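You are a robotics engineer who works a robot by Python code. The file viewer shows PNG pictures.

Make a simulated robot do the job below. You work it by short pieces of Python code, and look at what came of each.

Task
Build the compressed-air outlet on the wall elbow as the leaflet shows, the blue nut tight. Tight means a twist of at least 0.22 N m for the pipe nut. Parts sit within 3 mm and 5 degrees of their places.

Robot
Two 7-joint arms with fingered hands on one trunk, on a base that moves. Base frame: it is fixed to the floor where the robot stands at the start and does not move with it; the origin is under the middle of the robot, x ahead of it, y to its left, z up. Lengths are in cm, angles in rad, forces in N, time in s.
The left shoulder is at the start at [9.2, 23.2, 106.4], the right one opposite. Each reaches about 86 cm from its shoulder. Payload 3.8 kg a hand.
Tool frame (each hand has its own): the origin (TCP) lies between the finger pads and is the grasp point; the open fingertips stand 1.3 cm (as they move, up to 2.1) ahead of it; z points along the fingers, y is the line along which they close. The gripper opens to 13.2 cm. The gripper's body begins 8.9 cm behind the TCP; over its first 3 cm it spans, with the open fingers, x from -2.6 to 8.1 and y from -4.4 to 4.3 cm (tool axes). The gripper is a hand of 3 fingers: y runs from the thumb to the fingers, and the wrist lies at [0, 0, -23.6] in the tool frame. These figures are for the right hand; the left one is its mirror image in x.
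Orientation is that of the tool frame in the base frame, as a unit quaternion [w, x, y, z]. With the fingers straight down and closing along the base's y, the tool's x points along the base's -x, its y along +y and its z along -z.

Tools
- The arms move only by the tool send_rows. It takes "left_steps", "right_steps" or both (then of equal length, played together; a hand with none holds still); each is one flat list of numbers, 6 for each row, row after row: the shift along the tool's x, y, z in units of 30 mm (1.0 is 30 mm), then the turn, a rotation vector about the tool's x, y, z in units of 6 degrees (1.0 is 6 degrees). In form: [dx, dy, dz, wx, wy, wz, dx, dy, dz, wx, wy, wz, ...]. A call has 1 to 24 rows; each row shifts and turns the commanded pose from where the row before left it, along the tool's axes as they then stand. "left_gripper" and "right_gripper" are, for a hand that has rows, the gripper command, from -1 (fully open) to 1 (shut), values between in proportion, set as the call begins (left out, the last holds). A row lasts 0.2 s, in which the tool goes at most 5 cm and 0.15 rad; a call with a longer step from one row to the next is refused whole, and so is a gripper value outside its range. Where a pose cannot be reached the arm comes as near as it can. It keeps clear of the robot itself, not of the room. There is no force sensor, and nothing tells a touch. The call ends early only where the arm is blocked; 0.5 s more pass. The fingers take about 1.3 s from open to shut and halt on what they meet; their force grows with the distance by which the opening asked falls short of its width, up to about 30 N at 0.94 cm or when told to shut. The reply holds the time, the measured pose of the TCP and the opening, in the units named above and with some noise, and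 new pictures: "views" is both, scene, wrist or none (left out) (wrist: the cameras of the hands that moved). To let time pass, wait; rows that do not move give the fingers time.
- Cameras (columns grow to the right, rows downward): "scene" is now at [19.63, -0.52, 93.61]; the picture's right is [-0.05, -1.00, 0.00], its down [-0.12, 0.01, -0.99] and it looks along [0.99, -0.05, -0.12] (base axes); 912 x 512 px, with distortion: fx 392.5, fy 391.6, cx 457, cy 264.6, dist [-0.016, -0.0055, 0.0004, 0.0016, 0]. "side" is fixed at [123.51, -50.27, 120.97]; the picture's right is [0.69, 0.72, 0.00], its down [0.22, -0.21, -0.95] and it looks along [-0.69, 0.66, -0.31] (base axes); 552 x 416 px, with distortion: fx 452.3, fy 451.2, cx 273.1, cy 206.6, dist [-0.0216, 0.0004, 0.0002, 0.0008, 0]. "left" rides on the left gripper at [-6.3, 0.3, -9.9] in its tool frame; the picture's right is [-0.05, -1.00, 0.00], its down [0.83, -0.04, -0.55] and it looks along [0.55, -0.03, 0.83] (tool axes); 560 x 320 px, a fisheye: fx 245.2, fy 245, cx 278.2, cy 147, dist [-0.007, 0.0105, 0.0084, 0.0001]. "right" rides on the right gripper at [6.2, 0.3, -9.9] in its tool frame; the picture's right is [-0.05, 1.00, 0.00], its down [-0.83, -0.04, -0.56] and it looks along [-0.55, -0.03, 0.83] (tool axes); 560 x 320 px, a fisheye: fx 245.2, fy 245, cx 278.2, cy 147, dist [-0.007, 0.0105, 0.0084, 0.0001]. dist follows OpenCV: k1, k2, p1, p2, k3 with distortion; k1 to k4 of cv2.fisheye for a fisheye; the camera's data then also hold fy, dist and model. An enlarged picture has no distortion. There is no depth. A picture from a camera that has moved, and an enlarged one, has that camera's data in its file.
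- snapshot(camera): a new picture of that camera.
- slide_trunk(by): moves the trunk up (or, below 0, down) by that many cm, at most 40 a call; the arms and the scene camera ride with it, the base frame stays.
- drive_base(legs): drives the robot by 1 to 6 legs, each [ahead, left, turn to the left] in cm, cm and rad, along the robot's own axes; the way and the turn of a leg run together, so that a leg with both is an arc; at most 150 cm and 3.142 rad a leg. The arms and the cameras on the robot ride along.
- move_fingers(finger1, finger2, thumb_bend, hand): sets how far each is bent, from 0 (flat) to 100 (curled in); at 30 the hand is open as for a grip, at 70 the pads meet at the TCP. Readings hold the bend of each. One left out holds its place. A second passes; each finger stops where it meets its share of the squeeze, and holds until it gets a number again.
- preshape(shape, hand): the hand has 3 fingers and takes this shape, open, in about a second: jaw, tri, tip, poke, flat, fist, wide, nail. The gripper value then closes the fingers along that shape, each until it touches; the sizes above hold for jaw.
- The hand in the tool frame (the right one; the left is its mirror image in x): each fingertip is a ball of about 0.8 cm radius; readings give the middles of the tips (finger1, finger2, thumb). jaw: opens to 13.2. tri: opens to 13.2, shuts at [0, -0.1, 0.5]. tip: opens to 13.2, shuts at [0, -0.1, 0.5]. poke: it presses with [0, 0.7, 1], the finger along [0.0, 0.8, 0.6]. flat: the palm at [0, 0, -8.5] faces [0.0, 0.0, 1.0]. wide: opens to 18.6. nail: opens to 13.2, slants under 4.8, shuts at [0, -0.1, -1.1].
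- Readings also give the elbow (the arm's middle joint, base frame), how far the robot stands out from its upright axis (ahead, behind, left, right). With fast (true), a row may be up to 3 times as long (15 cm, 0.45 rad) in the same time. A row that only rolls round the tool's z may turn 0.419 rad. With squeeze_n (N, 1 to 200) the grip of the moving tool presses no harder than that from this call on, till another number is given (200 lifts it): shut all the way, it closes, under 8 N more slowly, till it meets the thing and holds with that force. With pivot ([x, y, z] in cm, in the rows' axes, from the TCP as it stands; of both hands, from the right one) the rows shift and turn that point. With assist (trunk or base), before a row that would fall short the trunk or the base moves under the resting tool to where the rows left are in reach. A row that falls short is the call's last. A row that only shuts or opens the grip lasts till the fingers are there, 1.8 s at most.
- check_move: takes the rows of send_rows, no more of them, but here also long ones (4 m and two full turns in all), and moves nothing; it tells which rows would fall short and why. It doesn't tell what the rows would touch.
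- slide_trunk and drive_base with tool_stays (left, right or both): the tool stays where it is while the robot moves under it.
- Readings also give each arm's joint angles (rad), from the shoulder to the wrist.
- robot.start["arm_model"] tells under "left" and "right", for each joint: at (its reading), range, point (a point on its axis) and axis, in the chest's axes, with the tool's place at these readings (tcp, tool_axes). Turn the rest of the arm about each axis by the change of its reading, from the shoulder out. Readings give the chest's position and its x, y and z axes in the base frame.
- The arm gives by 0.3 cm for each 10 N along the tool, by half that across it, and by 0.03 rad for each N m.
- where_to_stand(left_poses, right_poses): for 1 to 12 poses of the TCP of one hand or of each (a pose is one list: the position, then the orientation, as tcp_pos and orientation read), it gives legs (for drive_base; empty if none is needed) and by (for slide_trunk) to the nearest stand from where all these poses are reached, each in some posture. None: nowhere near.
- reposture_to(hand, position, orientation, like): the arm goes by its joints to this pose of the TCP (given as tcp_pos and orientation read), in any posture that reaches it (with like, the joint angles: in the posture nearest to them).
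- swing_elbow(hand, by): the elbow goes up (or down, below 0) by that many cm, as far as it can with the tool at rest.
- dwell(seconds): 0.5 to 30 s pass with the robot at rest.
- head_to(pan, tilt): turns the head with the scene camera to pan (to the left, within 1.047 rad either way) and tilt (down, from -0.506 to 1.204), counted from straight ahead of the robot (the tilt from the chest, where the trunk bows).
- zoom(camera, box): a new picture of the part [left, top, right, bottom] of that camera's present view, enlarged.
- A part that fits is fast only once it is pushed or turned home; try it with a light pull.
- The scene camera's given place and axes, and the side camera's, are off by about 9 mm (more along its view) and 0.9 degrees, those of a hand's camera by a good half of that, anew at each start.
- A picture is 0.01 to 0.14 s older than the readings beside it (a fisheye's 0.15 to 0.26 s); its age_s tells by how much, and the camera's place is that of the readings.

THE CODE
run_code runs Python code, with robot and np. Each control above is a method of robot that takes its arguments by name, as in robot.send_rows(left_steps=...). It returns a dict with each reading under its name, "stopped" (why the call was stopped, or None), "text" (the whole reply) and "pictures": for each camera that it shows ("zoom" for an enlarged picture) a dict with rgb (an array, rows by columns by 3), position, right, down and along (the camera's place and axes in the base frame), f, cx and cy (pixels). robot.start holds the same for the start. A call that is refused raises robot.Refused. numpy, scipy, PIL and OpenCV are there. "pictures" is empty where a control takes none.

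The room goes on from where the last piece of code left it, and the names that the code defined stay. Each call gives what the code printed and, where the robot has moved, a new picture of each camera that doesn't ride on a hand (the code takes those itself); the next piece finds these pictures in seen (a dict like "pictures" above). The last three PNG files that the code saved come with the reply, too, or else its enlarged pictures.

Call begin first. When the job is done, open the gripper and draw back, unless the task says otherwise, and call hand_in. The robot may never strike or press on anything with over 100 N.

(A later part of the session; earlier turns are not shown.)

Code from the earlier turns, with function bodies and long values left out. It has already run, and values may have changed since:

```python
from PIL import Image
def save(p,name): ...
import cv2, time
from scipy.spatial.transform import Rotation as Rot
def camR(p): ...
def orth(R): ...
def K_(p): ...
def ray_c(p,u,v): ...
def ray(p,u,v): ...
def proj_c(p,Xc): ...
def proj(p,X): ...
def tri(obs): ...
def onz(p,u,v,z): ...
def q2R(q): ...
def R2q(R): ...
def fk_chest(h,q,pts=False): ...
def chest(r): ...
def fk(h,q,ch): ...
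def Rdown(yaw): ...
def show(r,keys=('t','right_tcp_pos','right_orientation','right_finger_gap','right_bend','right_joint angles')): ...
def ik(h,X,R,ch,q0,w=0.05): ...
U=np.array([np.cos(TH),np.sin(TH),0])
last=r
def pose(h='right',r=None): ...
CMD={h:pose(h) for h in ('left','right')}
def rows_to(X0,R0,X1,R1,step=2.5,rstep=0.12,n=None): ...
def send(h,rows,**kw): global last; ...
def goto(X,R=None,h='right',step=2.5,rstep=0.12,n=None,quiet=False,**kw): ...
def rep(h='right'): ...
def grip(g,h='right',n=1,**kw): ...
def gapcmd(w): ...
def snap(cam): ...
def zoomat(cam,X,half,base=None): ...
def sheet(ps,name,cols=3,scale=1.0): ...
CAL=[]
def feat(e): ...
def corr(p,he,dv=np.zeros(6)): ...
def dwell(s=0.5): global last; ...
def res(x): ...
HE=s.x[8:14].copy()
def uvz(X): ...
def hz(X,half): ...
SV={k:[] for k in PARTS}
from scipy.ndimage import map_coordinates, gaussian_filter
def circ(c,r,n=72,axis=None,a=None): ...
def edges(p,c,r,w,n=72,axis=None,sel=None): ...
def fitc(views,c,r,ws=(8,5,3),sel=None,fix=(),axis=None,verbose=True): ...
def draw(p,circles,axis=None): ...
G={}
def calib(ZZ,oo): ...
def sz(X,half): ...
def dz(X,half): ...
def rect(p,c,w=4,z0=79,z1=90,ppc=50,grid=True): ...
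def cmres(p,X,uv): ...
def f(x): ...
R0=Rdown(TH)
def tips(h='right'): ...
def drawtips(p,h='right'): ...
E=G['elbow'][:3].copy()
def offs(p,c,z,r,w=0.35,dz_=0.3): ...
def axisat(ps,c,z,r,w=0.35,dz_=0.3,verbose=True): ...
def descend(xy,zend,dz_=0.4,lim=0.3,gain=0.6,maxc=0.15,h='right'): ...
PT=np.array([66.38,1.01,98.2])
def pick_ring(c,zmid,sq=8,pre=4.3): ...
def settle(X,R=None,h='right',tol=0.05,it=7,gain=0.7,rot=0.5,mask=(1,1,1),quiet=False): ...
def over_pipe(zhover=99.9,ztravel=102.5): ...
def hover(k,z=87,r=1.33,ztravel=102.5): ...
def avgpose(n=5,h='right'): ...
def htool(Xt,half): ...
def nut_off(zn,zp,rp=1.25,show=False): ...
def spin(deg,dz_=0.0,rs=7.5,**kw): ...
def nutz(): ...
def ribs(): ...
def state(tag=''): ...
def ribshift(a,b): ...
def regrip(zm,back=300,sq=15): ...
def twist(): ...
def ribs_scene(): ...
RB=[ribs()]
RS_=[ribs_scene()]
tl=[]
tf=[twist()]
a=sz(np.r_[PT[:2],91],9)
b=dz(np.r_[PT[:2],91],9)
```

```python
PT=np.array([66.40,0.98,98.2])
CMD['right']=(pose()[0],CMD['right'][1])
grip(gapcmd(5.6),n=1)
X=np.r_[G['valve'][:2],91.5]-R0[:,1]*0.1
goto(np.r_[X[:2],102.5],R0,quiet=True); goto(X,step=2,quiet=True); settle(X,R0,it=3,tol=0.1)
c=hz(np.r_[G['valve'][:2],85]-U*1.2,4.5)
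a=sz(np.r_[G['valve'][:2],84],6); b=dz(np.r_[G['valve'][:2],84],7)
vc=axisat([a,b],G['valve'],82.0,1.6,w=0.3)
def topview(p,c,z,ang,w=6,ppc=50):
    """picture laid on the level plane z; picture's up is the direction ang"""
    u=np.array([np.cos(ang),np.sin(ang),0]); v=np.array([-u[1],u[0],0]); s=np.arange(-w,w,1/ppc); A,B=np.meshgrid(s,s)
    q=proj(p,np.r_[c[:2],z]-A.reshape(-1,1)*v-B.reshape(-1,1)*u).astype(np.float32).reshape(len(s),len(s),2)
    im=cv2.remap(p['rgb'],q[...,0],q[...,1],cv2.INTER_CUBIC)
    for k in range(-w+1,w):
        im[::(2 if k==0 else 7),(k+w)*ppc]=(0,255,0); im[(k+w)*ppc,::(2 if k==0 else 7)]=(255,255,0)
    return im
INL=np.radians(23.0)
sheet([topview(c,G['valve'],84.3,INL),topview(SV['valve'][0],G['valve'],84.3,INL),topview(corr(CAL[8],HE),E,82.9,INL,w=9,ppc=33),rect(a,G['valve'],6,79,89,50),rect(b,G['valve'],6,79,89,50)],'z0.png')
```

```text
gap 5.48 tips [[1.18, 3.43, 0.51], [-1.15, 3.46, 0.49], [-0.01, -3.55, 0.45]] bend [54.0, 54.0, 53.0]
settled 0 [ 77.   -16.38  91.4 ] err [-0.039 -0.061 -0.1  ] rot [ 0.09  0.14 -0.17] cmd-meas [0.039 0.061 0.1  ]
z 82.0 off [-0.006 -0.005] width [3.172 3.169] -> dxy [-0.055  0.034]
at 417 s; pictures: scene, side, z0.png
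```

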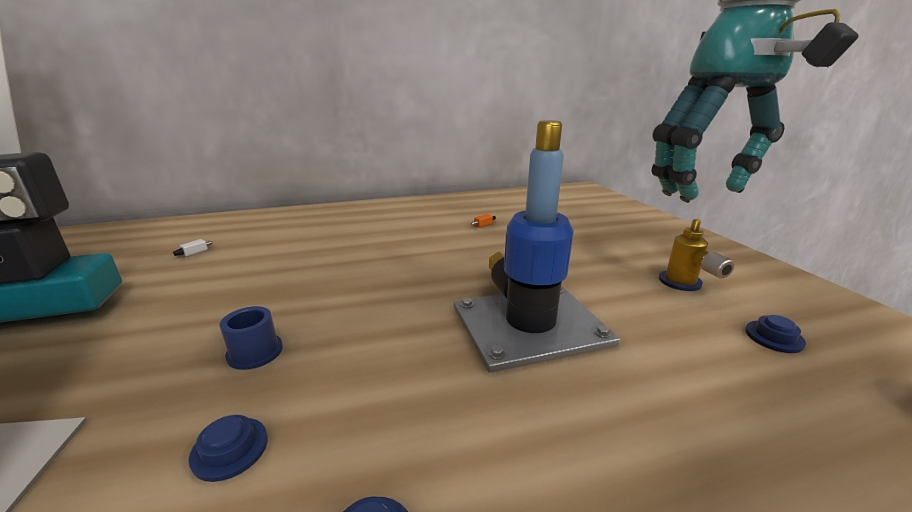

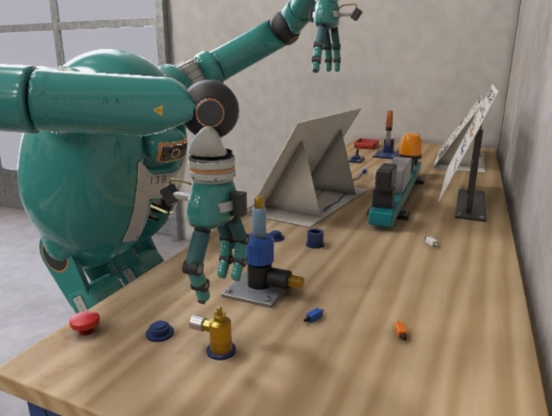

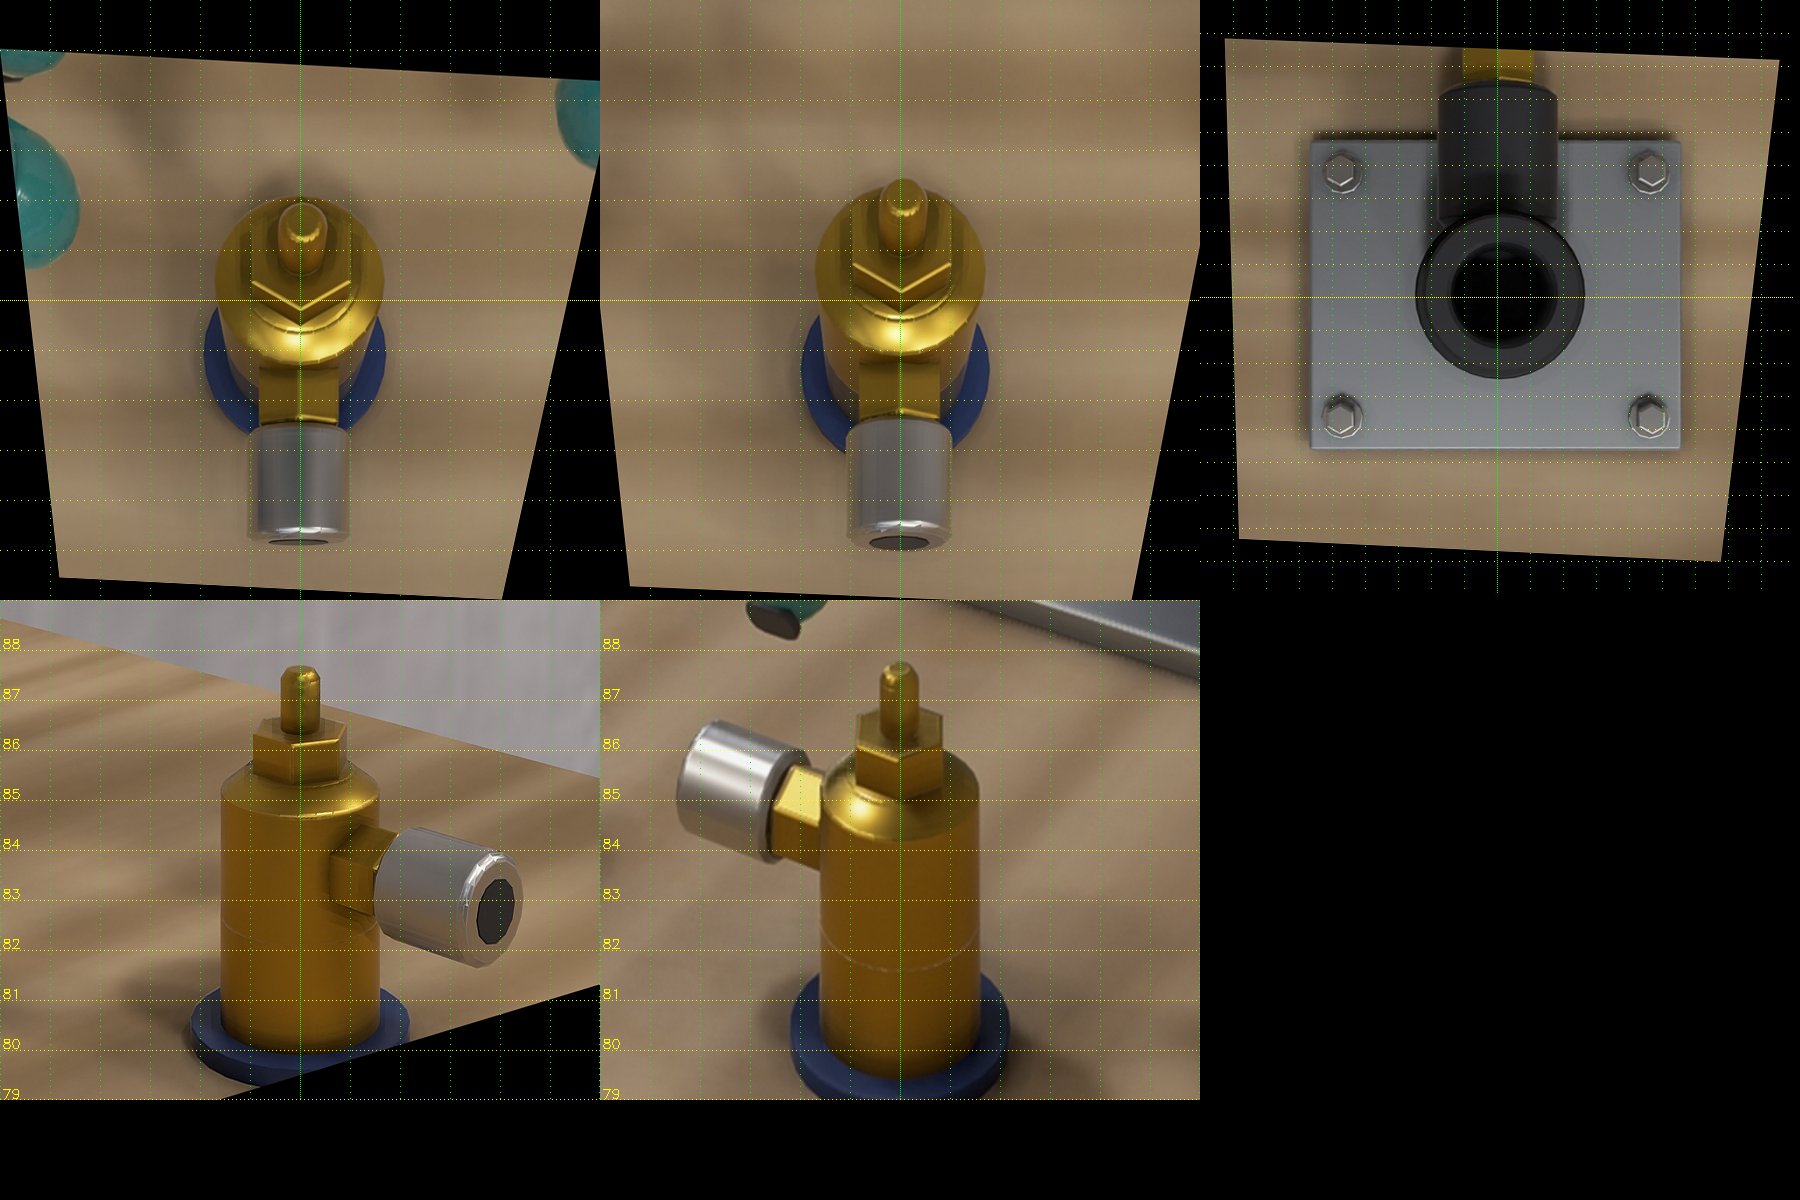

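```python
X=np.r_[76.98,-16.22,84.0]-R0[:,1]*0.12
goto(CMD['right'][0]+X-pose()[0],step=1.2,quiet=True); settle(X,R0,it=4,tol=0.08,gain=0.6)
c0=htool([0,0,0],4)
grip(gapcmd(3.8),n=2); grip(1,n=6,squeeze_n=22); rep(); zg=pose()[0][2]
goto(CMD['right'][0]+[0,0,2.4],step=0.4); goto(CMD['right'][0]+[0,0,3],step=1)
a=sz(np.r_[G['valve'][:2],87],8); b=dz(np.r_[G['valve'][:2],87],9); c=htool([1,0,0],5)
sheet([rect(a,G['valve'],5,79,94,37),rect(b,G['valve'],5,79,94,37),c],'z0.png')
```

```text
settled 1 [ 77.02 -16.38  84.01] err [-0.008 -0.05   0.01 ] rot [-0.05  0.22 -0.06] cmd-meas [0.093 0.123 0.03 ]
gap 3.68 tips [[1.16, 2.6, 0.46], [-1.16, 2.57, 0.52], [0.01, -2.93, 0.47]] bend [59.0, 59.0, 59.0]
gap 2.31 tips [[1.22, 1.86, 0.44], [-1.21, 2.01, 0.51], [0.0, -2.03, 0.4]] bend [64.0, 63.0, 63.0]
t 422.4 pos [ 77.04 -16.39  84.01] err [-0.073 -0.133 -0.03 ] rot err deg [ 0.09  0.14 -0.17] gap 2.31 q [ 1.34  1.43 -1.14  1.64  1.59 -1.36 -1.04]
t 424.0 pos [ 76.93 -16.35  86.44] err [-0.183 -0.093  0.   ] rot err deg [ 0.09  0.14 -0.06] gap 2.31 q [ 1.36  1.45 -1.12  1.65  1.61 -1.41 -1.04]
t 425.0 pos [ 76.99 -16.35  89.62] err [-0.123 -0.093  0.18 ] rot err deg [ 0.11  0.02 -0.06] gap 2.31 q [ 1.45  1.48 -1.14  1.66  1.66 -1.46 -1.04]
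at 425 s; pictures: scene, side, z0.png
```

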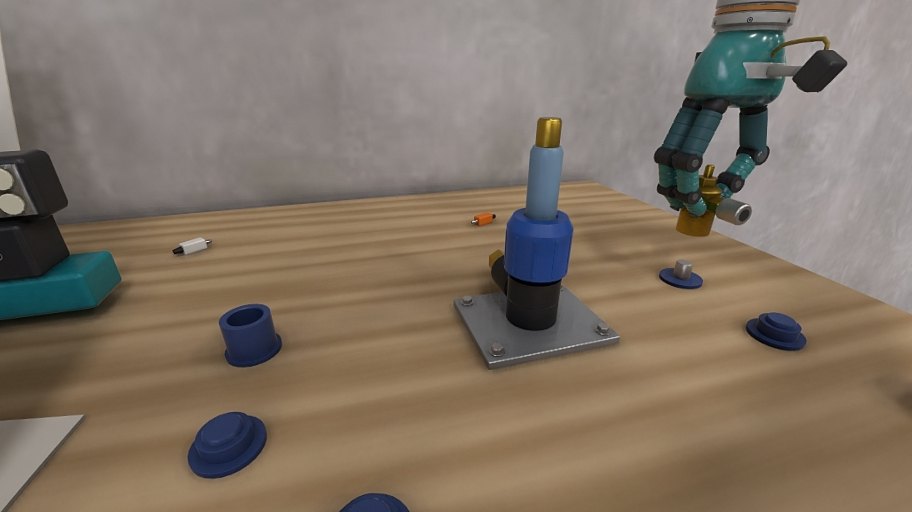

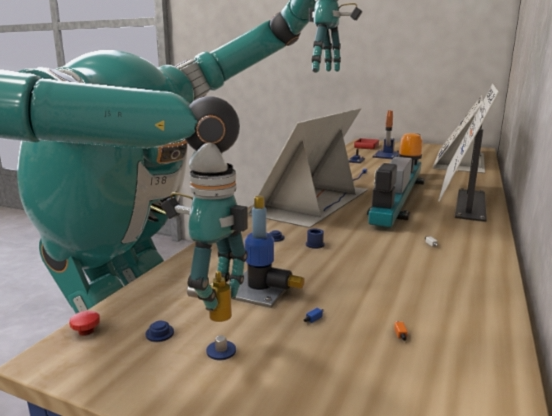

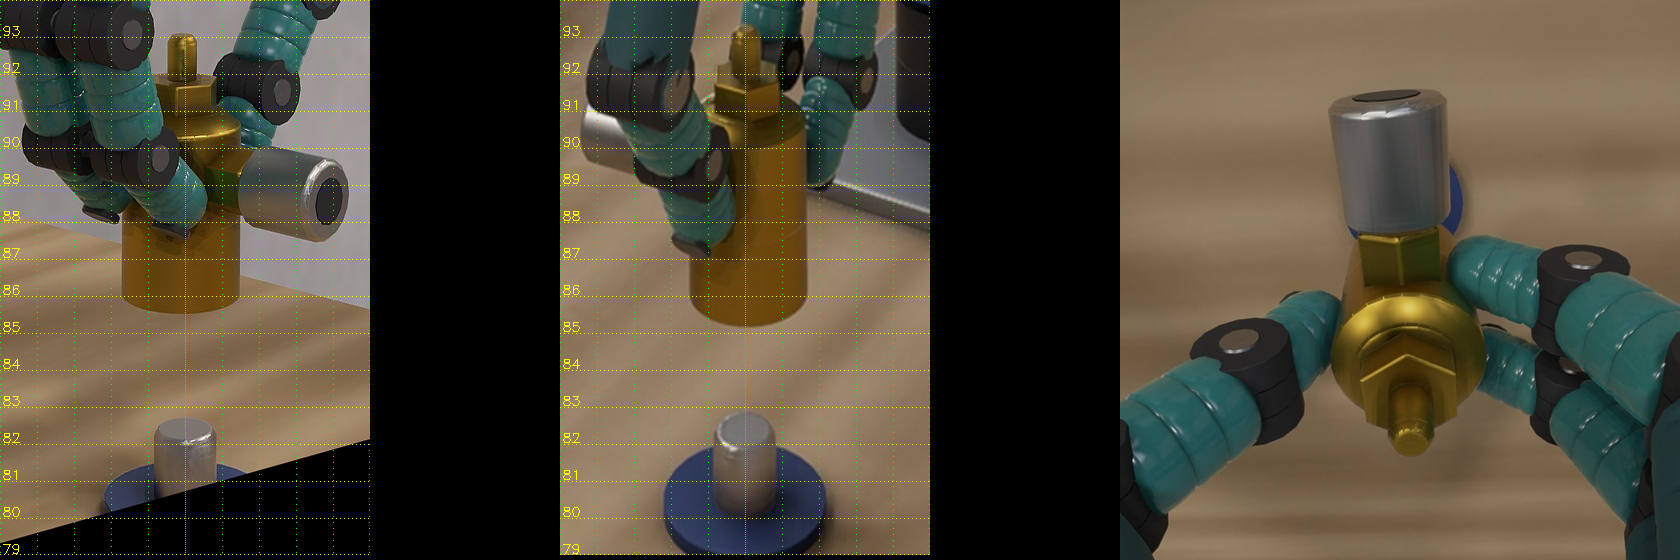

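```python
goto(np.r_[CMD['right'][0][:2],104.5],step=2,quiet=True)
X=np.r_[PT[:2],104.5]-R0[:,1]*0.15+[0.08,0.0,0]
goto(X,step=2,quiet=True); goto(X-[0,0,2.2],step=1)
last=robot.head_to(pan=-0.45,tilt=0.2)
def valve_meas(zb):
    a=sz(np.r_[PT[:2],zb+2.3],7.5); b=dz(np.r_[PT[:2],zb+2.3],8.5)
    p=axisat([a,b],PT,95.0,1.25,w=0.25) if zb<98.2 else axisat([a,b],PT,97.0,0.9,w=0.25)
    v=axisat([a,b],PT,zb+0.8,1.59,w=0.4,dz_=0.2); s=axisat([a,b],PT,zb+6.75,0.4,w=0.3,dz_=0.1)
    print('valve-pipe',v-p,'lean deg',np.degrees((s-v)/5.95)); return v-p,(s-v)/5.95,a,b
d,ln,a,b=valve_meas(98.7)
c=hz(np.r_[PT[:2],102.6]-U*1.2,4.5)
sheet([rect(a,PT,5,95,107,48),rect(b,PT,5,95,107,48),topview(c,PT,102.6,INL)],'z0.png')
```

```text
t 430.6 pos [ 66.5    0.64 102.23] err [-0.04  -0.203 -0.07 ] rot err deg [ 0.09  0.14 -0.28] gap 2.27 q [ 1.79  1.18 -1.04  1.83  1.77 -1.77 -0.47]
z 97.0 off [0.027 0.008] width [1.759 1.819] -> dxy [ 0.046 -0.03 ]
z 99.5 off [-0.005  0.035] width [3.165 3.185] -> dxy [0.05  0.002]
z 105.45 off [-0.02  -0.001] width [0.778 0.761] -> dxy [-0.026  0.021]
valve-pipe [0.004 0.032] lean deg [-0.725  0.181]
at 432 s; pictures: scene, side, z0.png
```

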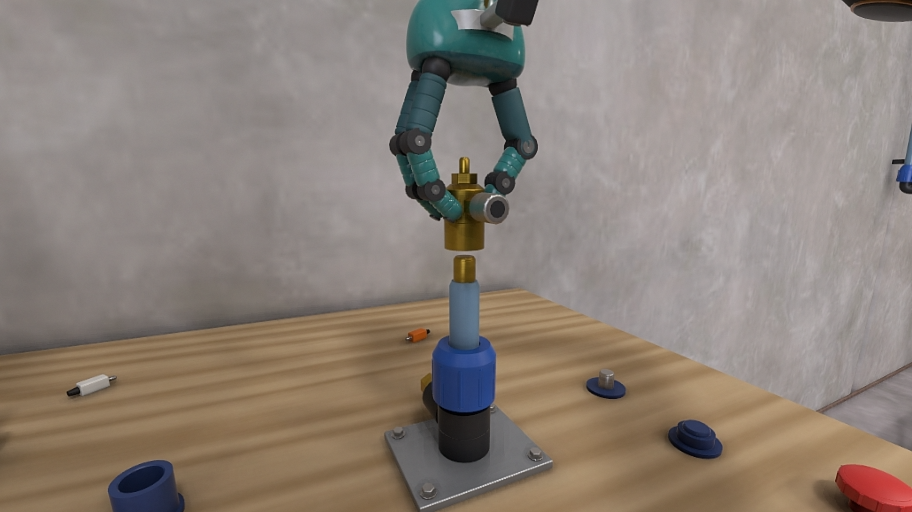

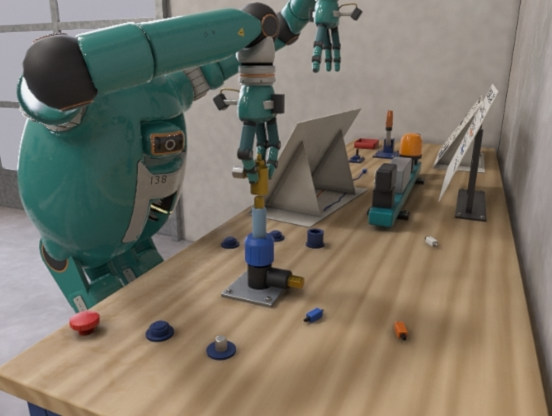

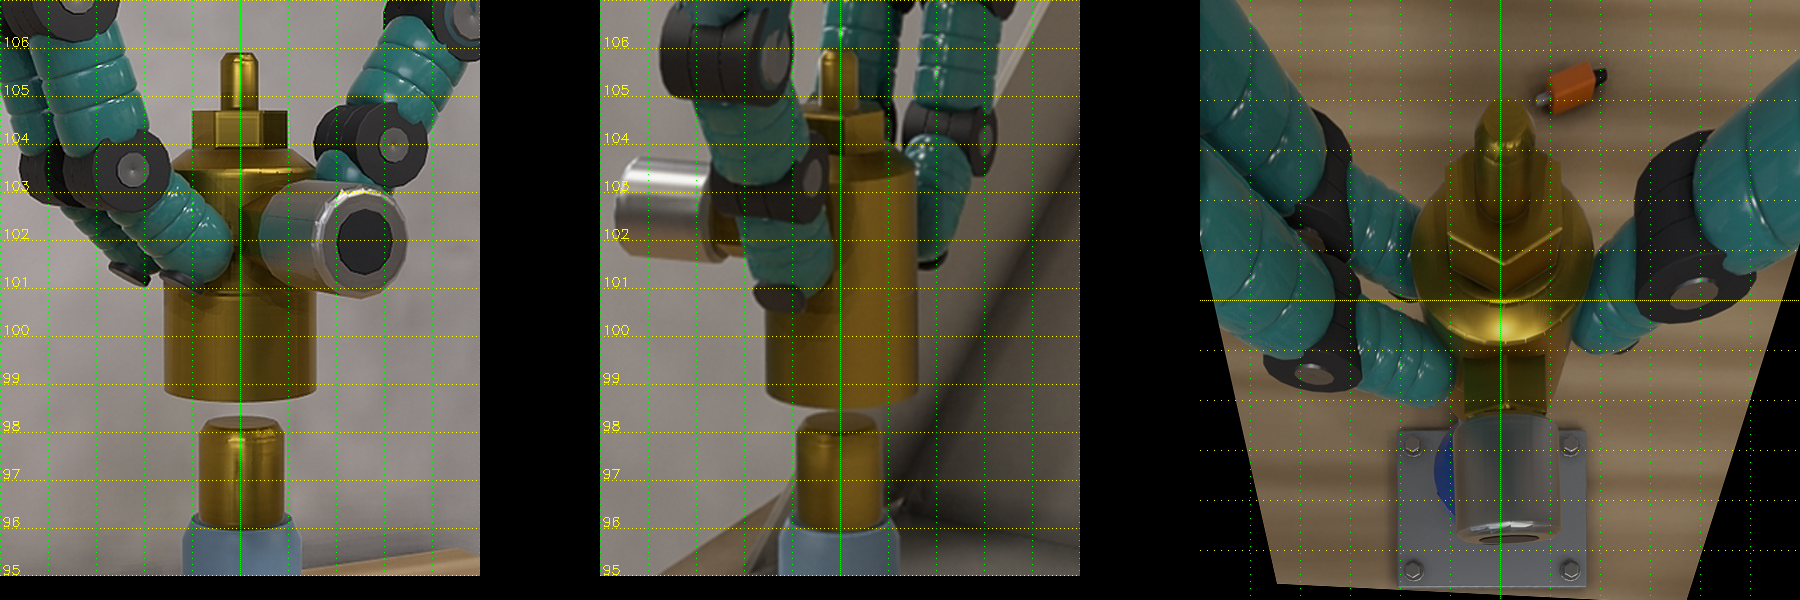

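```python
Rv=Rot.from_rotvec([0,0,np.radians(-1.2)]).as_matrix()@CMD['right'][1]
goto(CMD['right'][0]+[0,-0.02,-0.3],Rv,n=2)
for i in range(14):
    goto(CMD['right'][0]+[0,0,-0.25],n=1,quiet=True); X=pose()[0]; lag=X[2]-CMD['right'][0][2]
    print(X,round(lag,2),last['right_finger_gap'])
    if lag>0.35: break
a=sz(np.r_[PT[:2],99],7.5); b=dz(np.r_[PT[:2],99],8.5)
sheet([rect(a,PT,5,93,105,48),rect(b,PT,5,93,105,48)],'z0.png')
```

```text
t 432.3 pos [ 66.4    0.72 102.05] err [-0.14  -0.103  0.05 ] rot err deg [-0.02  0.11  0.09] gap 2.28 q [ 1.78  1.18 -1.05  1.84  1.77 -1.76 -0.45]
[ 66.49   0.62 101.77] 0.02 2.28
[ 66.49   0.75 101.44] -0.06 2.28
[ 66.46   0.68 101.18] -0.07 2.28
[ 66.59   0.65 101.02] 0.02 2.28
[ 66.42   0.86 100.82] 0.07 2.28
[ 66.52   0.79 100.76] 0.26 2.28
[ 66.51   0.73 100.36] 0.11 2.29
[ 66.4    0.72 100.14] 0.14 2.29
[ 66.54   0.67 100.1 ] 0.35 2.29
[66.52  0.76 99.95] 0.45 2.3
at 438 s; pictures: scene, side, z0.png
```

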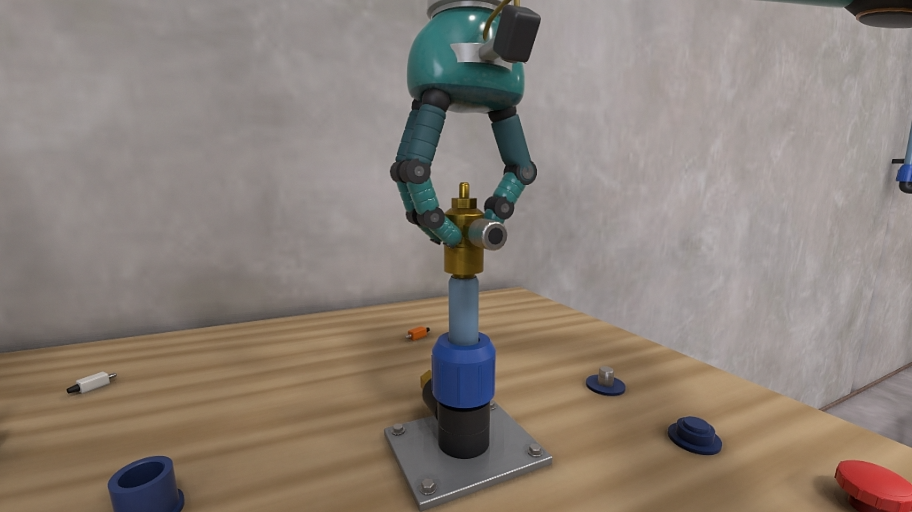

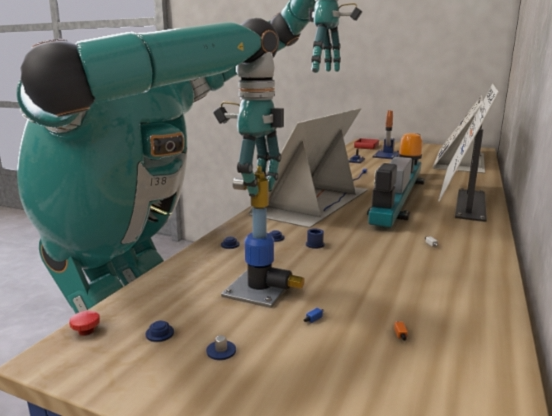

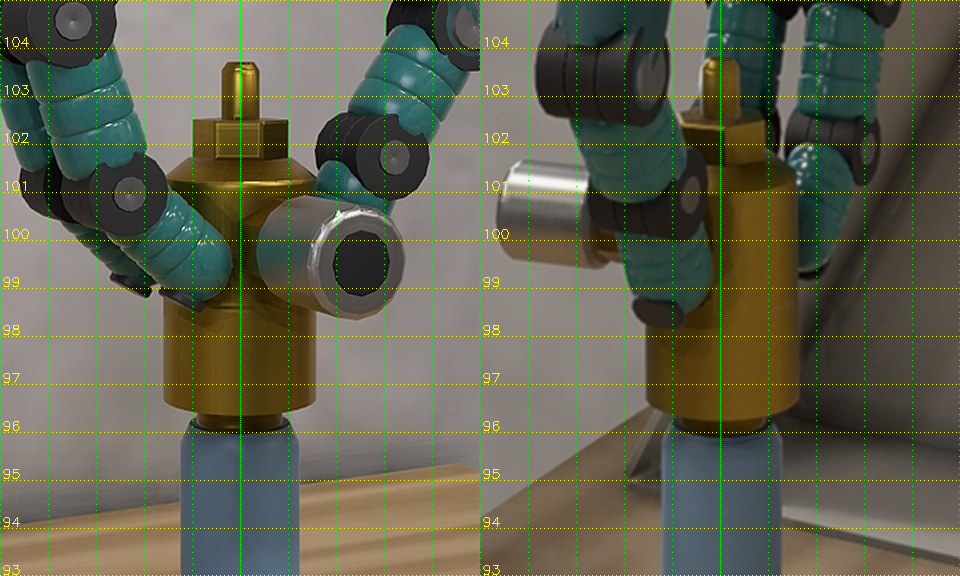

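```python
def stemz(z0=103.5):
    a=sz(np.r_[PT[:2],100],7.5); zs=np.arange(z0-0.9,z0+0.9,0.01); d=PT[:2]-a['position'][:2]; d/=np.linalg.norm(d); rt=np.array([d[1],-d[0]])
    im=a['rgb'].astype(float); ye=im[...,0]-im[...,2]; v=0
    for t in (-.12,0,.12):
        q=proj(a,np.c_[np.tile(PT[:2]+rt*t,(len(zs),1)),zs]); v=v+map_coordinates(ye,[q[:,1],q[:,0]],order=1)
    g=v[:-6]-v[6:]; return round(zs[3:-3][np.argmax(g)],2),a
grip(1,n=2,squeeze_n=30); print(stemz()[0])
for i in range(7):
    goto(CMD['right'][0]+[0,0,-0.18],n=1,quiet=True); X=pose()[0]; lag=X[2]-CMD['right'][0][2]; s,a=stemz()
    print(X,round(lag,2),last['right_finger_gap'],'stem',s)
    if lag>0.95: break
b=dz(np.r_[PT[:2],99],8.5)
sheet([rect(a,PT,5,93,105,48),rect(b,PT,5,93,105,48)],'z0.png')
```

```text
gap 2.35 tips [[1.27, 1.86, 0.45], [-1.2, 1.88, 0.5], [0.0, -2.03, 0.4]] bend [64.0, 63.0, 63.0]
103.69
[ 66.5    0.91 100.  ] 0.68 2.38 stem 103.67
[66.29  0.71 99.93] 0.79 2.39 stem 103.62
[66.44  0.76 99.83] 0.87 2.4 stem 103.54
[66.43  0.79 99.56] 0.78 2.4 stem 103.19
[66.39  0.78 99.53] 0.93 2.41 stem 103.16
[66.45  0.84 99.51] 1.09 2.45 stem 103.17
at 441 s; pictures: scene, side, z0.png
```

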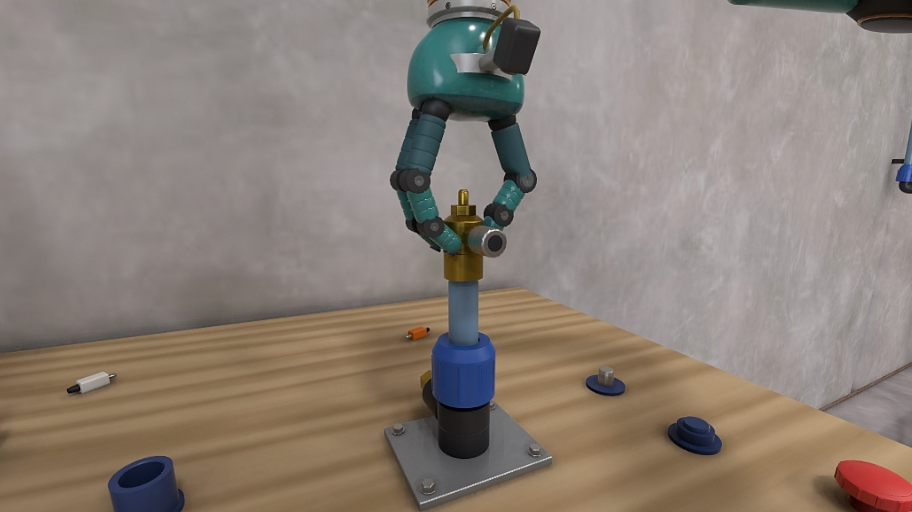

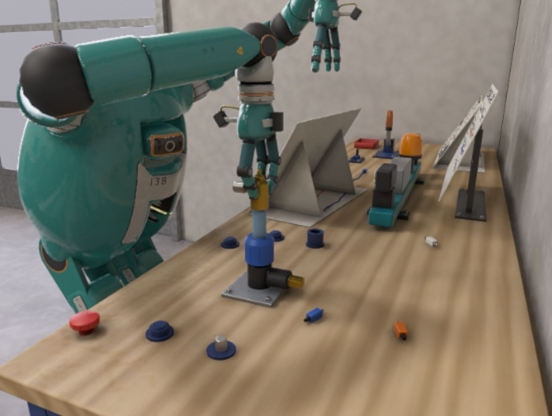

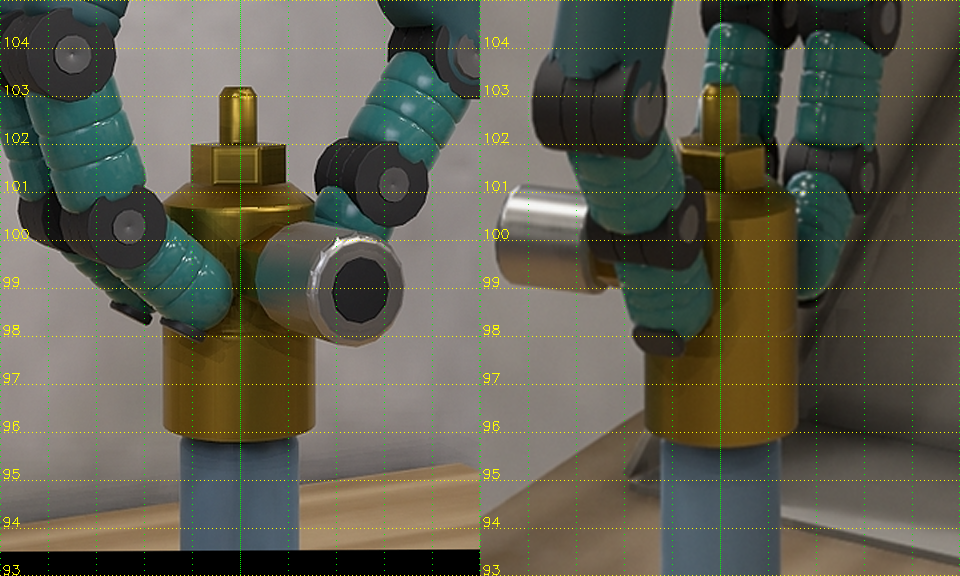

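```python
for dzz in (0.6,0.45,0.15,0.15):
    goto(CMD['right'][0]+[0,0,dzz],n=2,quiet=True); X=pose()[0]; print(X,'lag',round(X[2]-CMD['right'][0][2],2),'stem',stemz()[0])
goto(CMD['right'][0]+[0,0,-0.35],n=1)
grip(gapcmd(5.6),n=3)
goto(CMD['right'][0]+[0,0,7.5],R0,step=1.5); dwell()
s,a=stemz(); print('stem',s); b=dz(np.r_[PT[:2],99],8.5)
c=hz(np.r_[PT[:2],99.7]-U*1.2,4.5)
sheet([rect(a,PT,5,93,105,48),rect(b,PT,5,93,105,48),topview(c,PT,99.7,INL)],'z0.png')
```

```text
[66.4   0.84 99.55] lag 0.53 stem 103.16
[66.42  0.79 99.6 ] lag 0.13 stem 103.16
[66.41  0.67 99.54] lag -0.08 stem 103.27
[66.54  0.74 99.91] lag 0.14 stem 103.47
t 443.7 pos [66.51  0.64 99.54] err [-0.03  -0.183  0.12 ] rot err deg [ 0.09  0.13 -0.03] gap 2.41 q [ 1.77  1.18 -1.08  1.86  1.74 -1.71 -0.45]
gap 5.6 tips [[1.17, 3.59, 0.52], [-1.17, 3.53, 0.5], [-0.06, -3.69, 0.46]] bend [53.0, 53.0, 53.0]
t 447.0 pos [ 66.44   0.7  106.86] err [-0.1   -0.123 -0.06 ] rot err deg [ 0.09  0.14 -0.28] gap 5.6 q [ 1.93  1.19 -1.1   1.77  1.86 -1.8  -0.49]
stem 103.17
at 447 s; pictures: scene, side, z0.png
```

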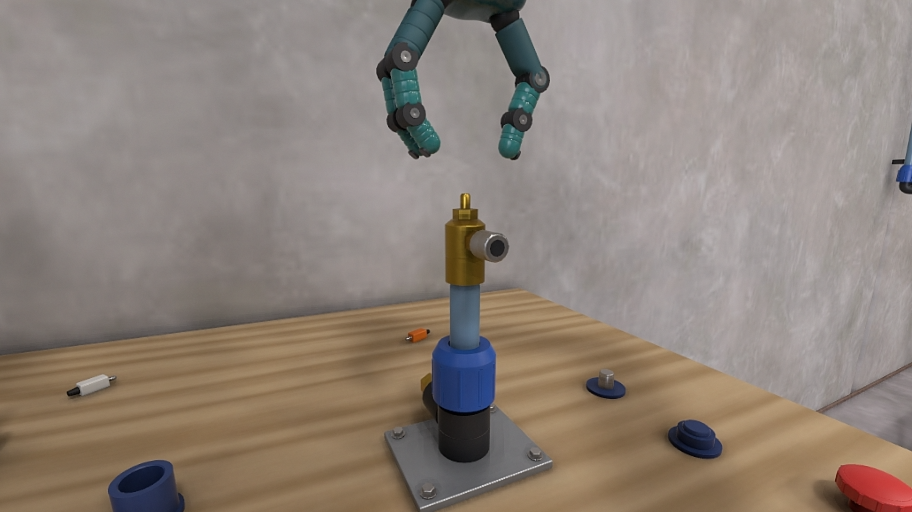

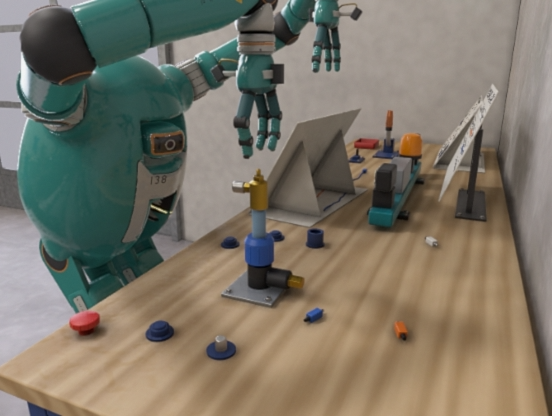

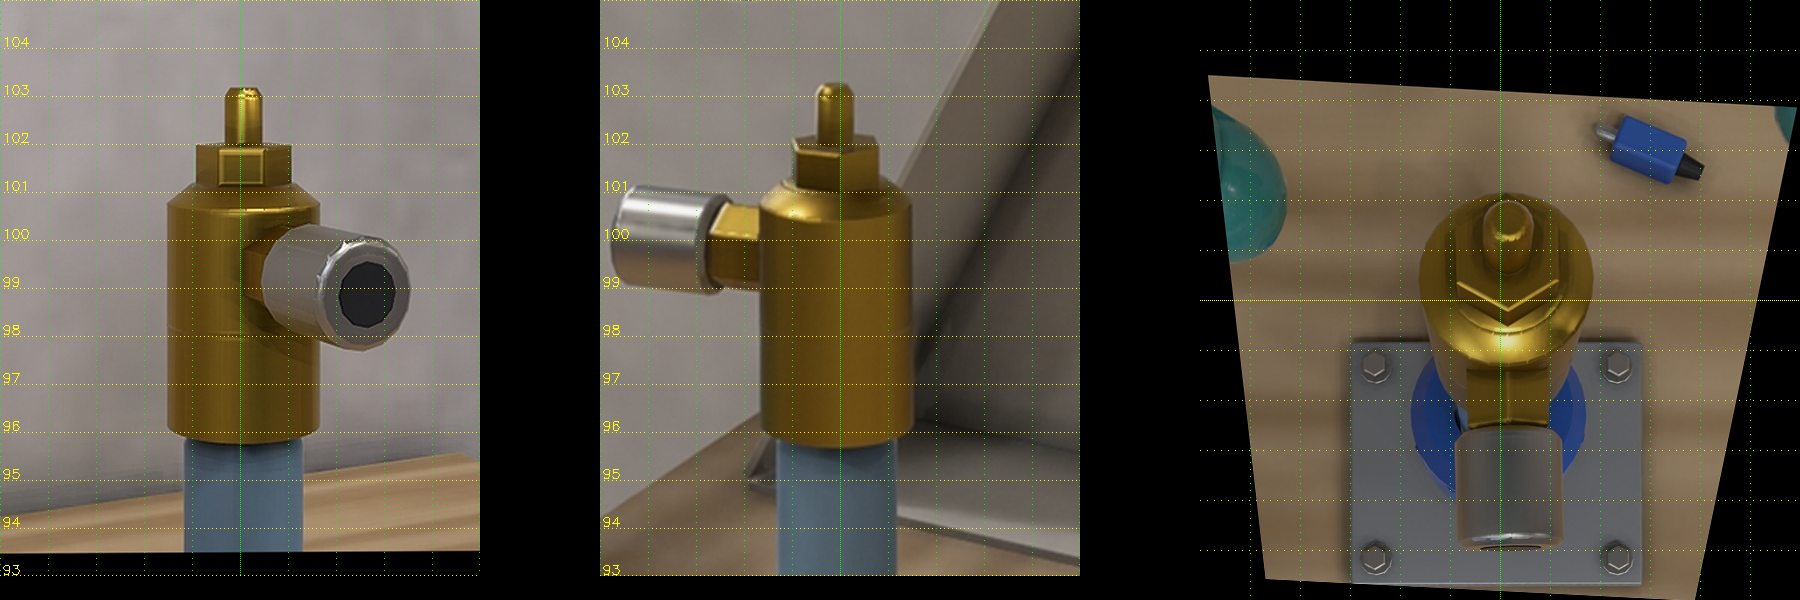

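```python
import os,glob
fs=sorted([f for f in glob.glob('*_zoom.png')],key=lambda f:int(f.split('_')[0]))[-9:]
print(fs)
ims=[np.array(Image.open(f).convert('RGB')) for f in fs]; print([i.shape for i in ims])
sel=[i[:,300:620] for i in ims if i.shape[1]==912]
sheet(sel,'z0.png',cols=6)
```

```text
[]
[]
Traceback (most recent call last):
  File "code64", line 7, in <module>
    sheet(sel,'z0.png',cols=6)
    ~~~~~^^^^^^^^^^^^^^^^^^^^^
  File "code14", line 13, in sheet
    h=max(i.shape[0] for i in ims); w=max(i.shape[1] for i in ims); rows=(len(ims)+cols-1)//cols
ValueError: max() iterable argument is empty
at 447 s; pictures: none, as the robot has not moved
```

```python
X=np.r_[PT[:2],99.6]-R0[:,1]*0.15+[0.03,-0.03,0]
goto(CMD['right'][0]+X-pose()[0],step=1.2,quiet=True); settle(X,R0,it=4,tol=0.08,gain=0.6)
grip(gapcmd(3.8),n=2); grip(1,n=6,squeeze_n=15); rep()
ims=[]
def look():
    a=sz(np.r_[PT[:2],96.5],9); return rect(a,PT,3,88,104.5,50)
ims.append(look()); print(stemz()[0])
for dzz in (0.2,0.2,0.2):
    goto(CMD['right'][0]+[0,0,dzz],n=2,quiet=True); X=pose()[0]; print(X,'lag',round(X[2]-CMD['right'][0][2],2),'stem',stemz()[0]); ims.append(look())
sheet(ims,'z0.png',cols=4)
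```

```text
settled 0 [66.55  0.85 99.52] err [ 0.06   0.037 -0.08 ] rot [ 0.22  0.05 -0.06] cmd-meas [ 0.07   0.055 -0.01 ]
gap 3.76 tips [[1.21, 2.68, 0.42], [-1.14, 2.69, 0.51], [0.03, -2.85, 0.41]] bend [59.0, 59.0, 58.0]
gap 2.4 tips [[1.25, 2.03, 0.47], [-1.15, 1.92, 0.49], [0.03, -2.02, 0.36]] bend [63.0, 63.0, 63.0]
t 452.3 pos [66.53  0.84 99.51] err [-0.09  -0.065  0.   ] rot err deg [ 0.31  0.18 -0.06] gap 2.4 q [ 1.81  1.2  -1.16  1.86  1.76 -1.66 -0.48]
103.16
[66.58  0.73 99.64] lag -0.07 stem 103.25
[66.58  0.86 99.83] lag -0.08 stem 103.53
[66.6   0.87 99.98] lag -0.13 stem 103.74
at 455 s; pictures: scene, side, z0.png
```

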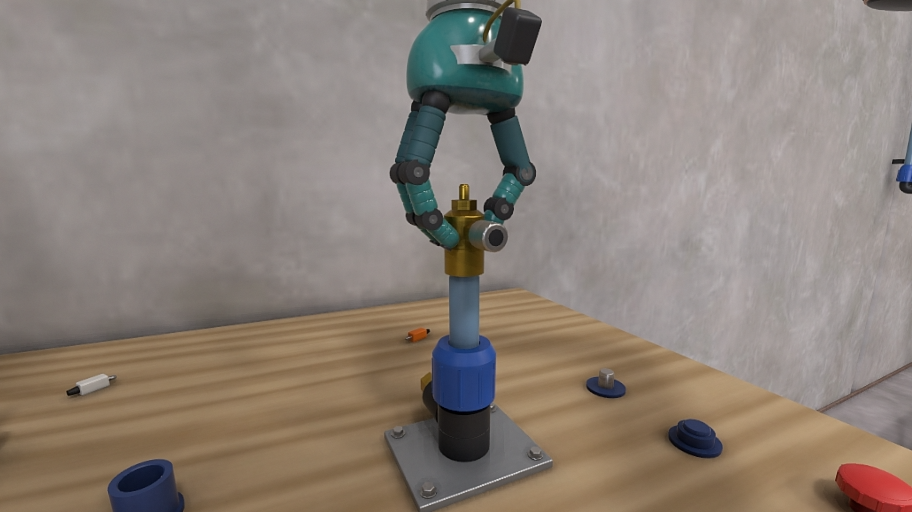

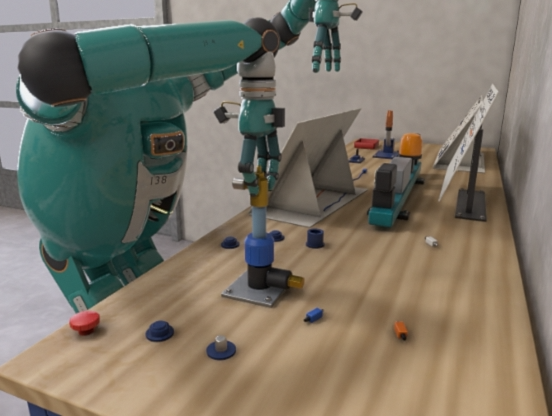

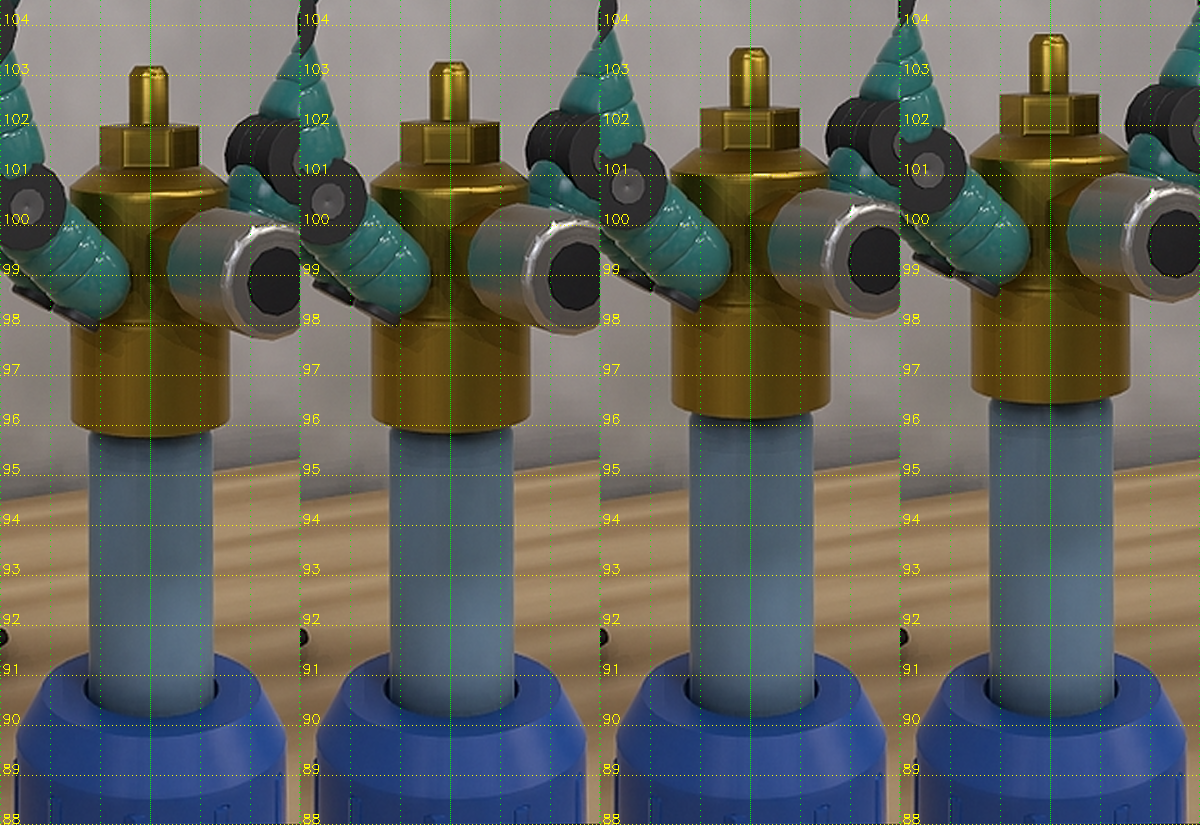

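```python
for dzz in (-0.5,-0.3,-0.25):
    goto(CMD['right'][0]+[0,0,dzz],n=2,quiet=True); X=pose()[0]; print(X,'lag',round(X[2]-CMD['right'][0][2],2),'stem',stemz()[0])
goto(CMD['right'][0]+[0,0,0.4],n=1,quiet=True)
grip(gapcmd(6.6),n=3)
goto(CMD['right'][0]+[0,0,7.5],R0,step=1.5,quiet=True); print('stem',stemz()[0])
X=np.r_[G['red'][:2],87.5]-R0[:,1]*0.08
goto(np.r_[X[:2],107],R0,quiet=True); goto(X,step=2,quiet=True); settle(X,R0,it=3,tol=0.1)
c=hz(G['red'][:3],4); a=sz(np.r_[G['red'][:2],82],4); b=dz(np.r_[G['red'][:2],82],5)
sheet([rect(a,G['red'],3.5,79,85,80),rect(b,G['red'],3.5,79,85,80),topview(c,G['red'],82.3,INL,w=4,ppc=70)],'z0.png')
```

```text
[66.55  0.68 99.64] lag 0.03 stem 103.25
[66.54  0.84 99.54] lag 0.23 stem 103.16
[66.54  0.87 99.49] lag 0.43 stem 103.16
gap 6.53 tips [[1.17, 4.09, 0.47], [-1.21, 3.94, 0.47], [0.01, -4.19, 0.46]] bend [50.0, 50.0, 50.0]
stem 103.19
settled 0 [ 58.27 -28.89  87.49] err [ 0.016 -0.089 -0.01 ] rot [ 0.09  0.14 -0.06] cmd-meas [-0.016  0.089  0.01 ]
at 466 s; pictures: scene, side, z0.png
```

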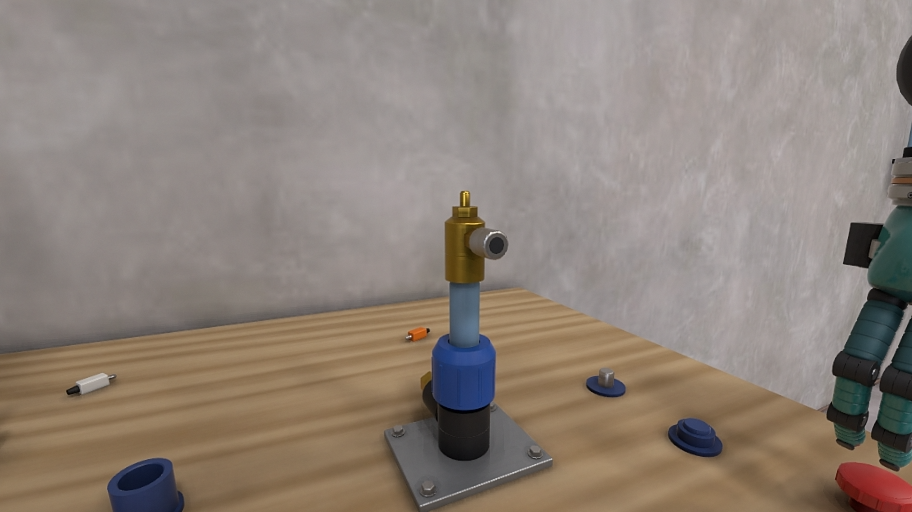

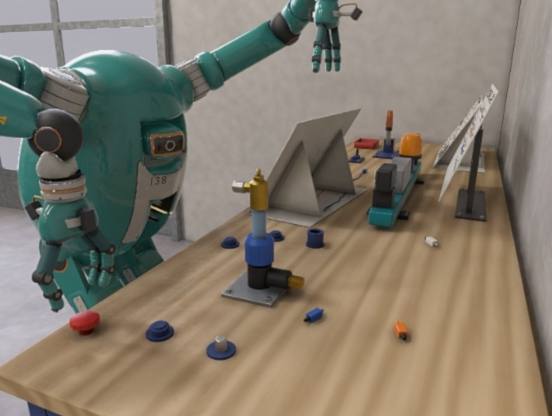

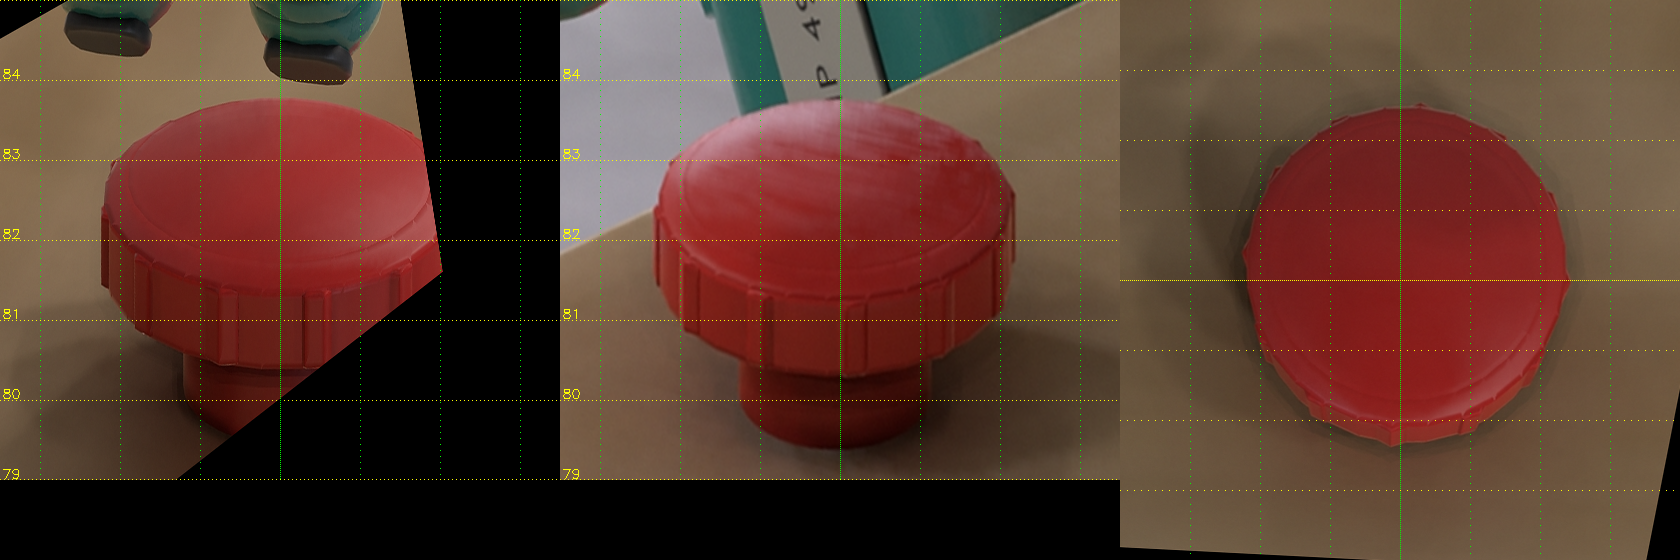

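```python
pick_ring([58.27,-28.76],82.03,sq=14,pre=5.1)
```

```text
settled 6 [ 58.24 -28.79  82.59] err [-0.062  0.043  0.08 ] rot [-0.27  0.18 -0.17] cmd-meas [ 0.133 -0.019  0.049]
gap 5.09 tips [[1.17, 3.35, 0.48], [-1.2, 3.28, 0.49], [0.04, -3.5, 0.42]] bend [55.0, 55.0, 54.0]
gap 3.66 tips [[1.18, 2.65, 0.5], [-1.23, 2.6, 0.47], [0.07, -2.72, 0.35]] bend [59.0, 59.0, 59.0]
t 473.7 pos [ 58.24 -28.8   82.58] err [-0.133  0.009 -0.059] rot err deg [-0.11  0.27 -0.2 ] gap 3.66 q [ 1.39  2.06 -1.62  2.34  1.49 -0.95 -0.94]
t 475.9 pos [ 58.33 -28.96  86.31] err [-0.043 -0.151 -0.029] rot err deg [-0.23  0.24 -0.2 ] gap 3.66 q [ 1.43  2.13 -1.54  2.37  1.6  -1.04 -1.01]
at 476 s; pictures: scene, side, z0.png
```

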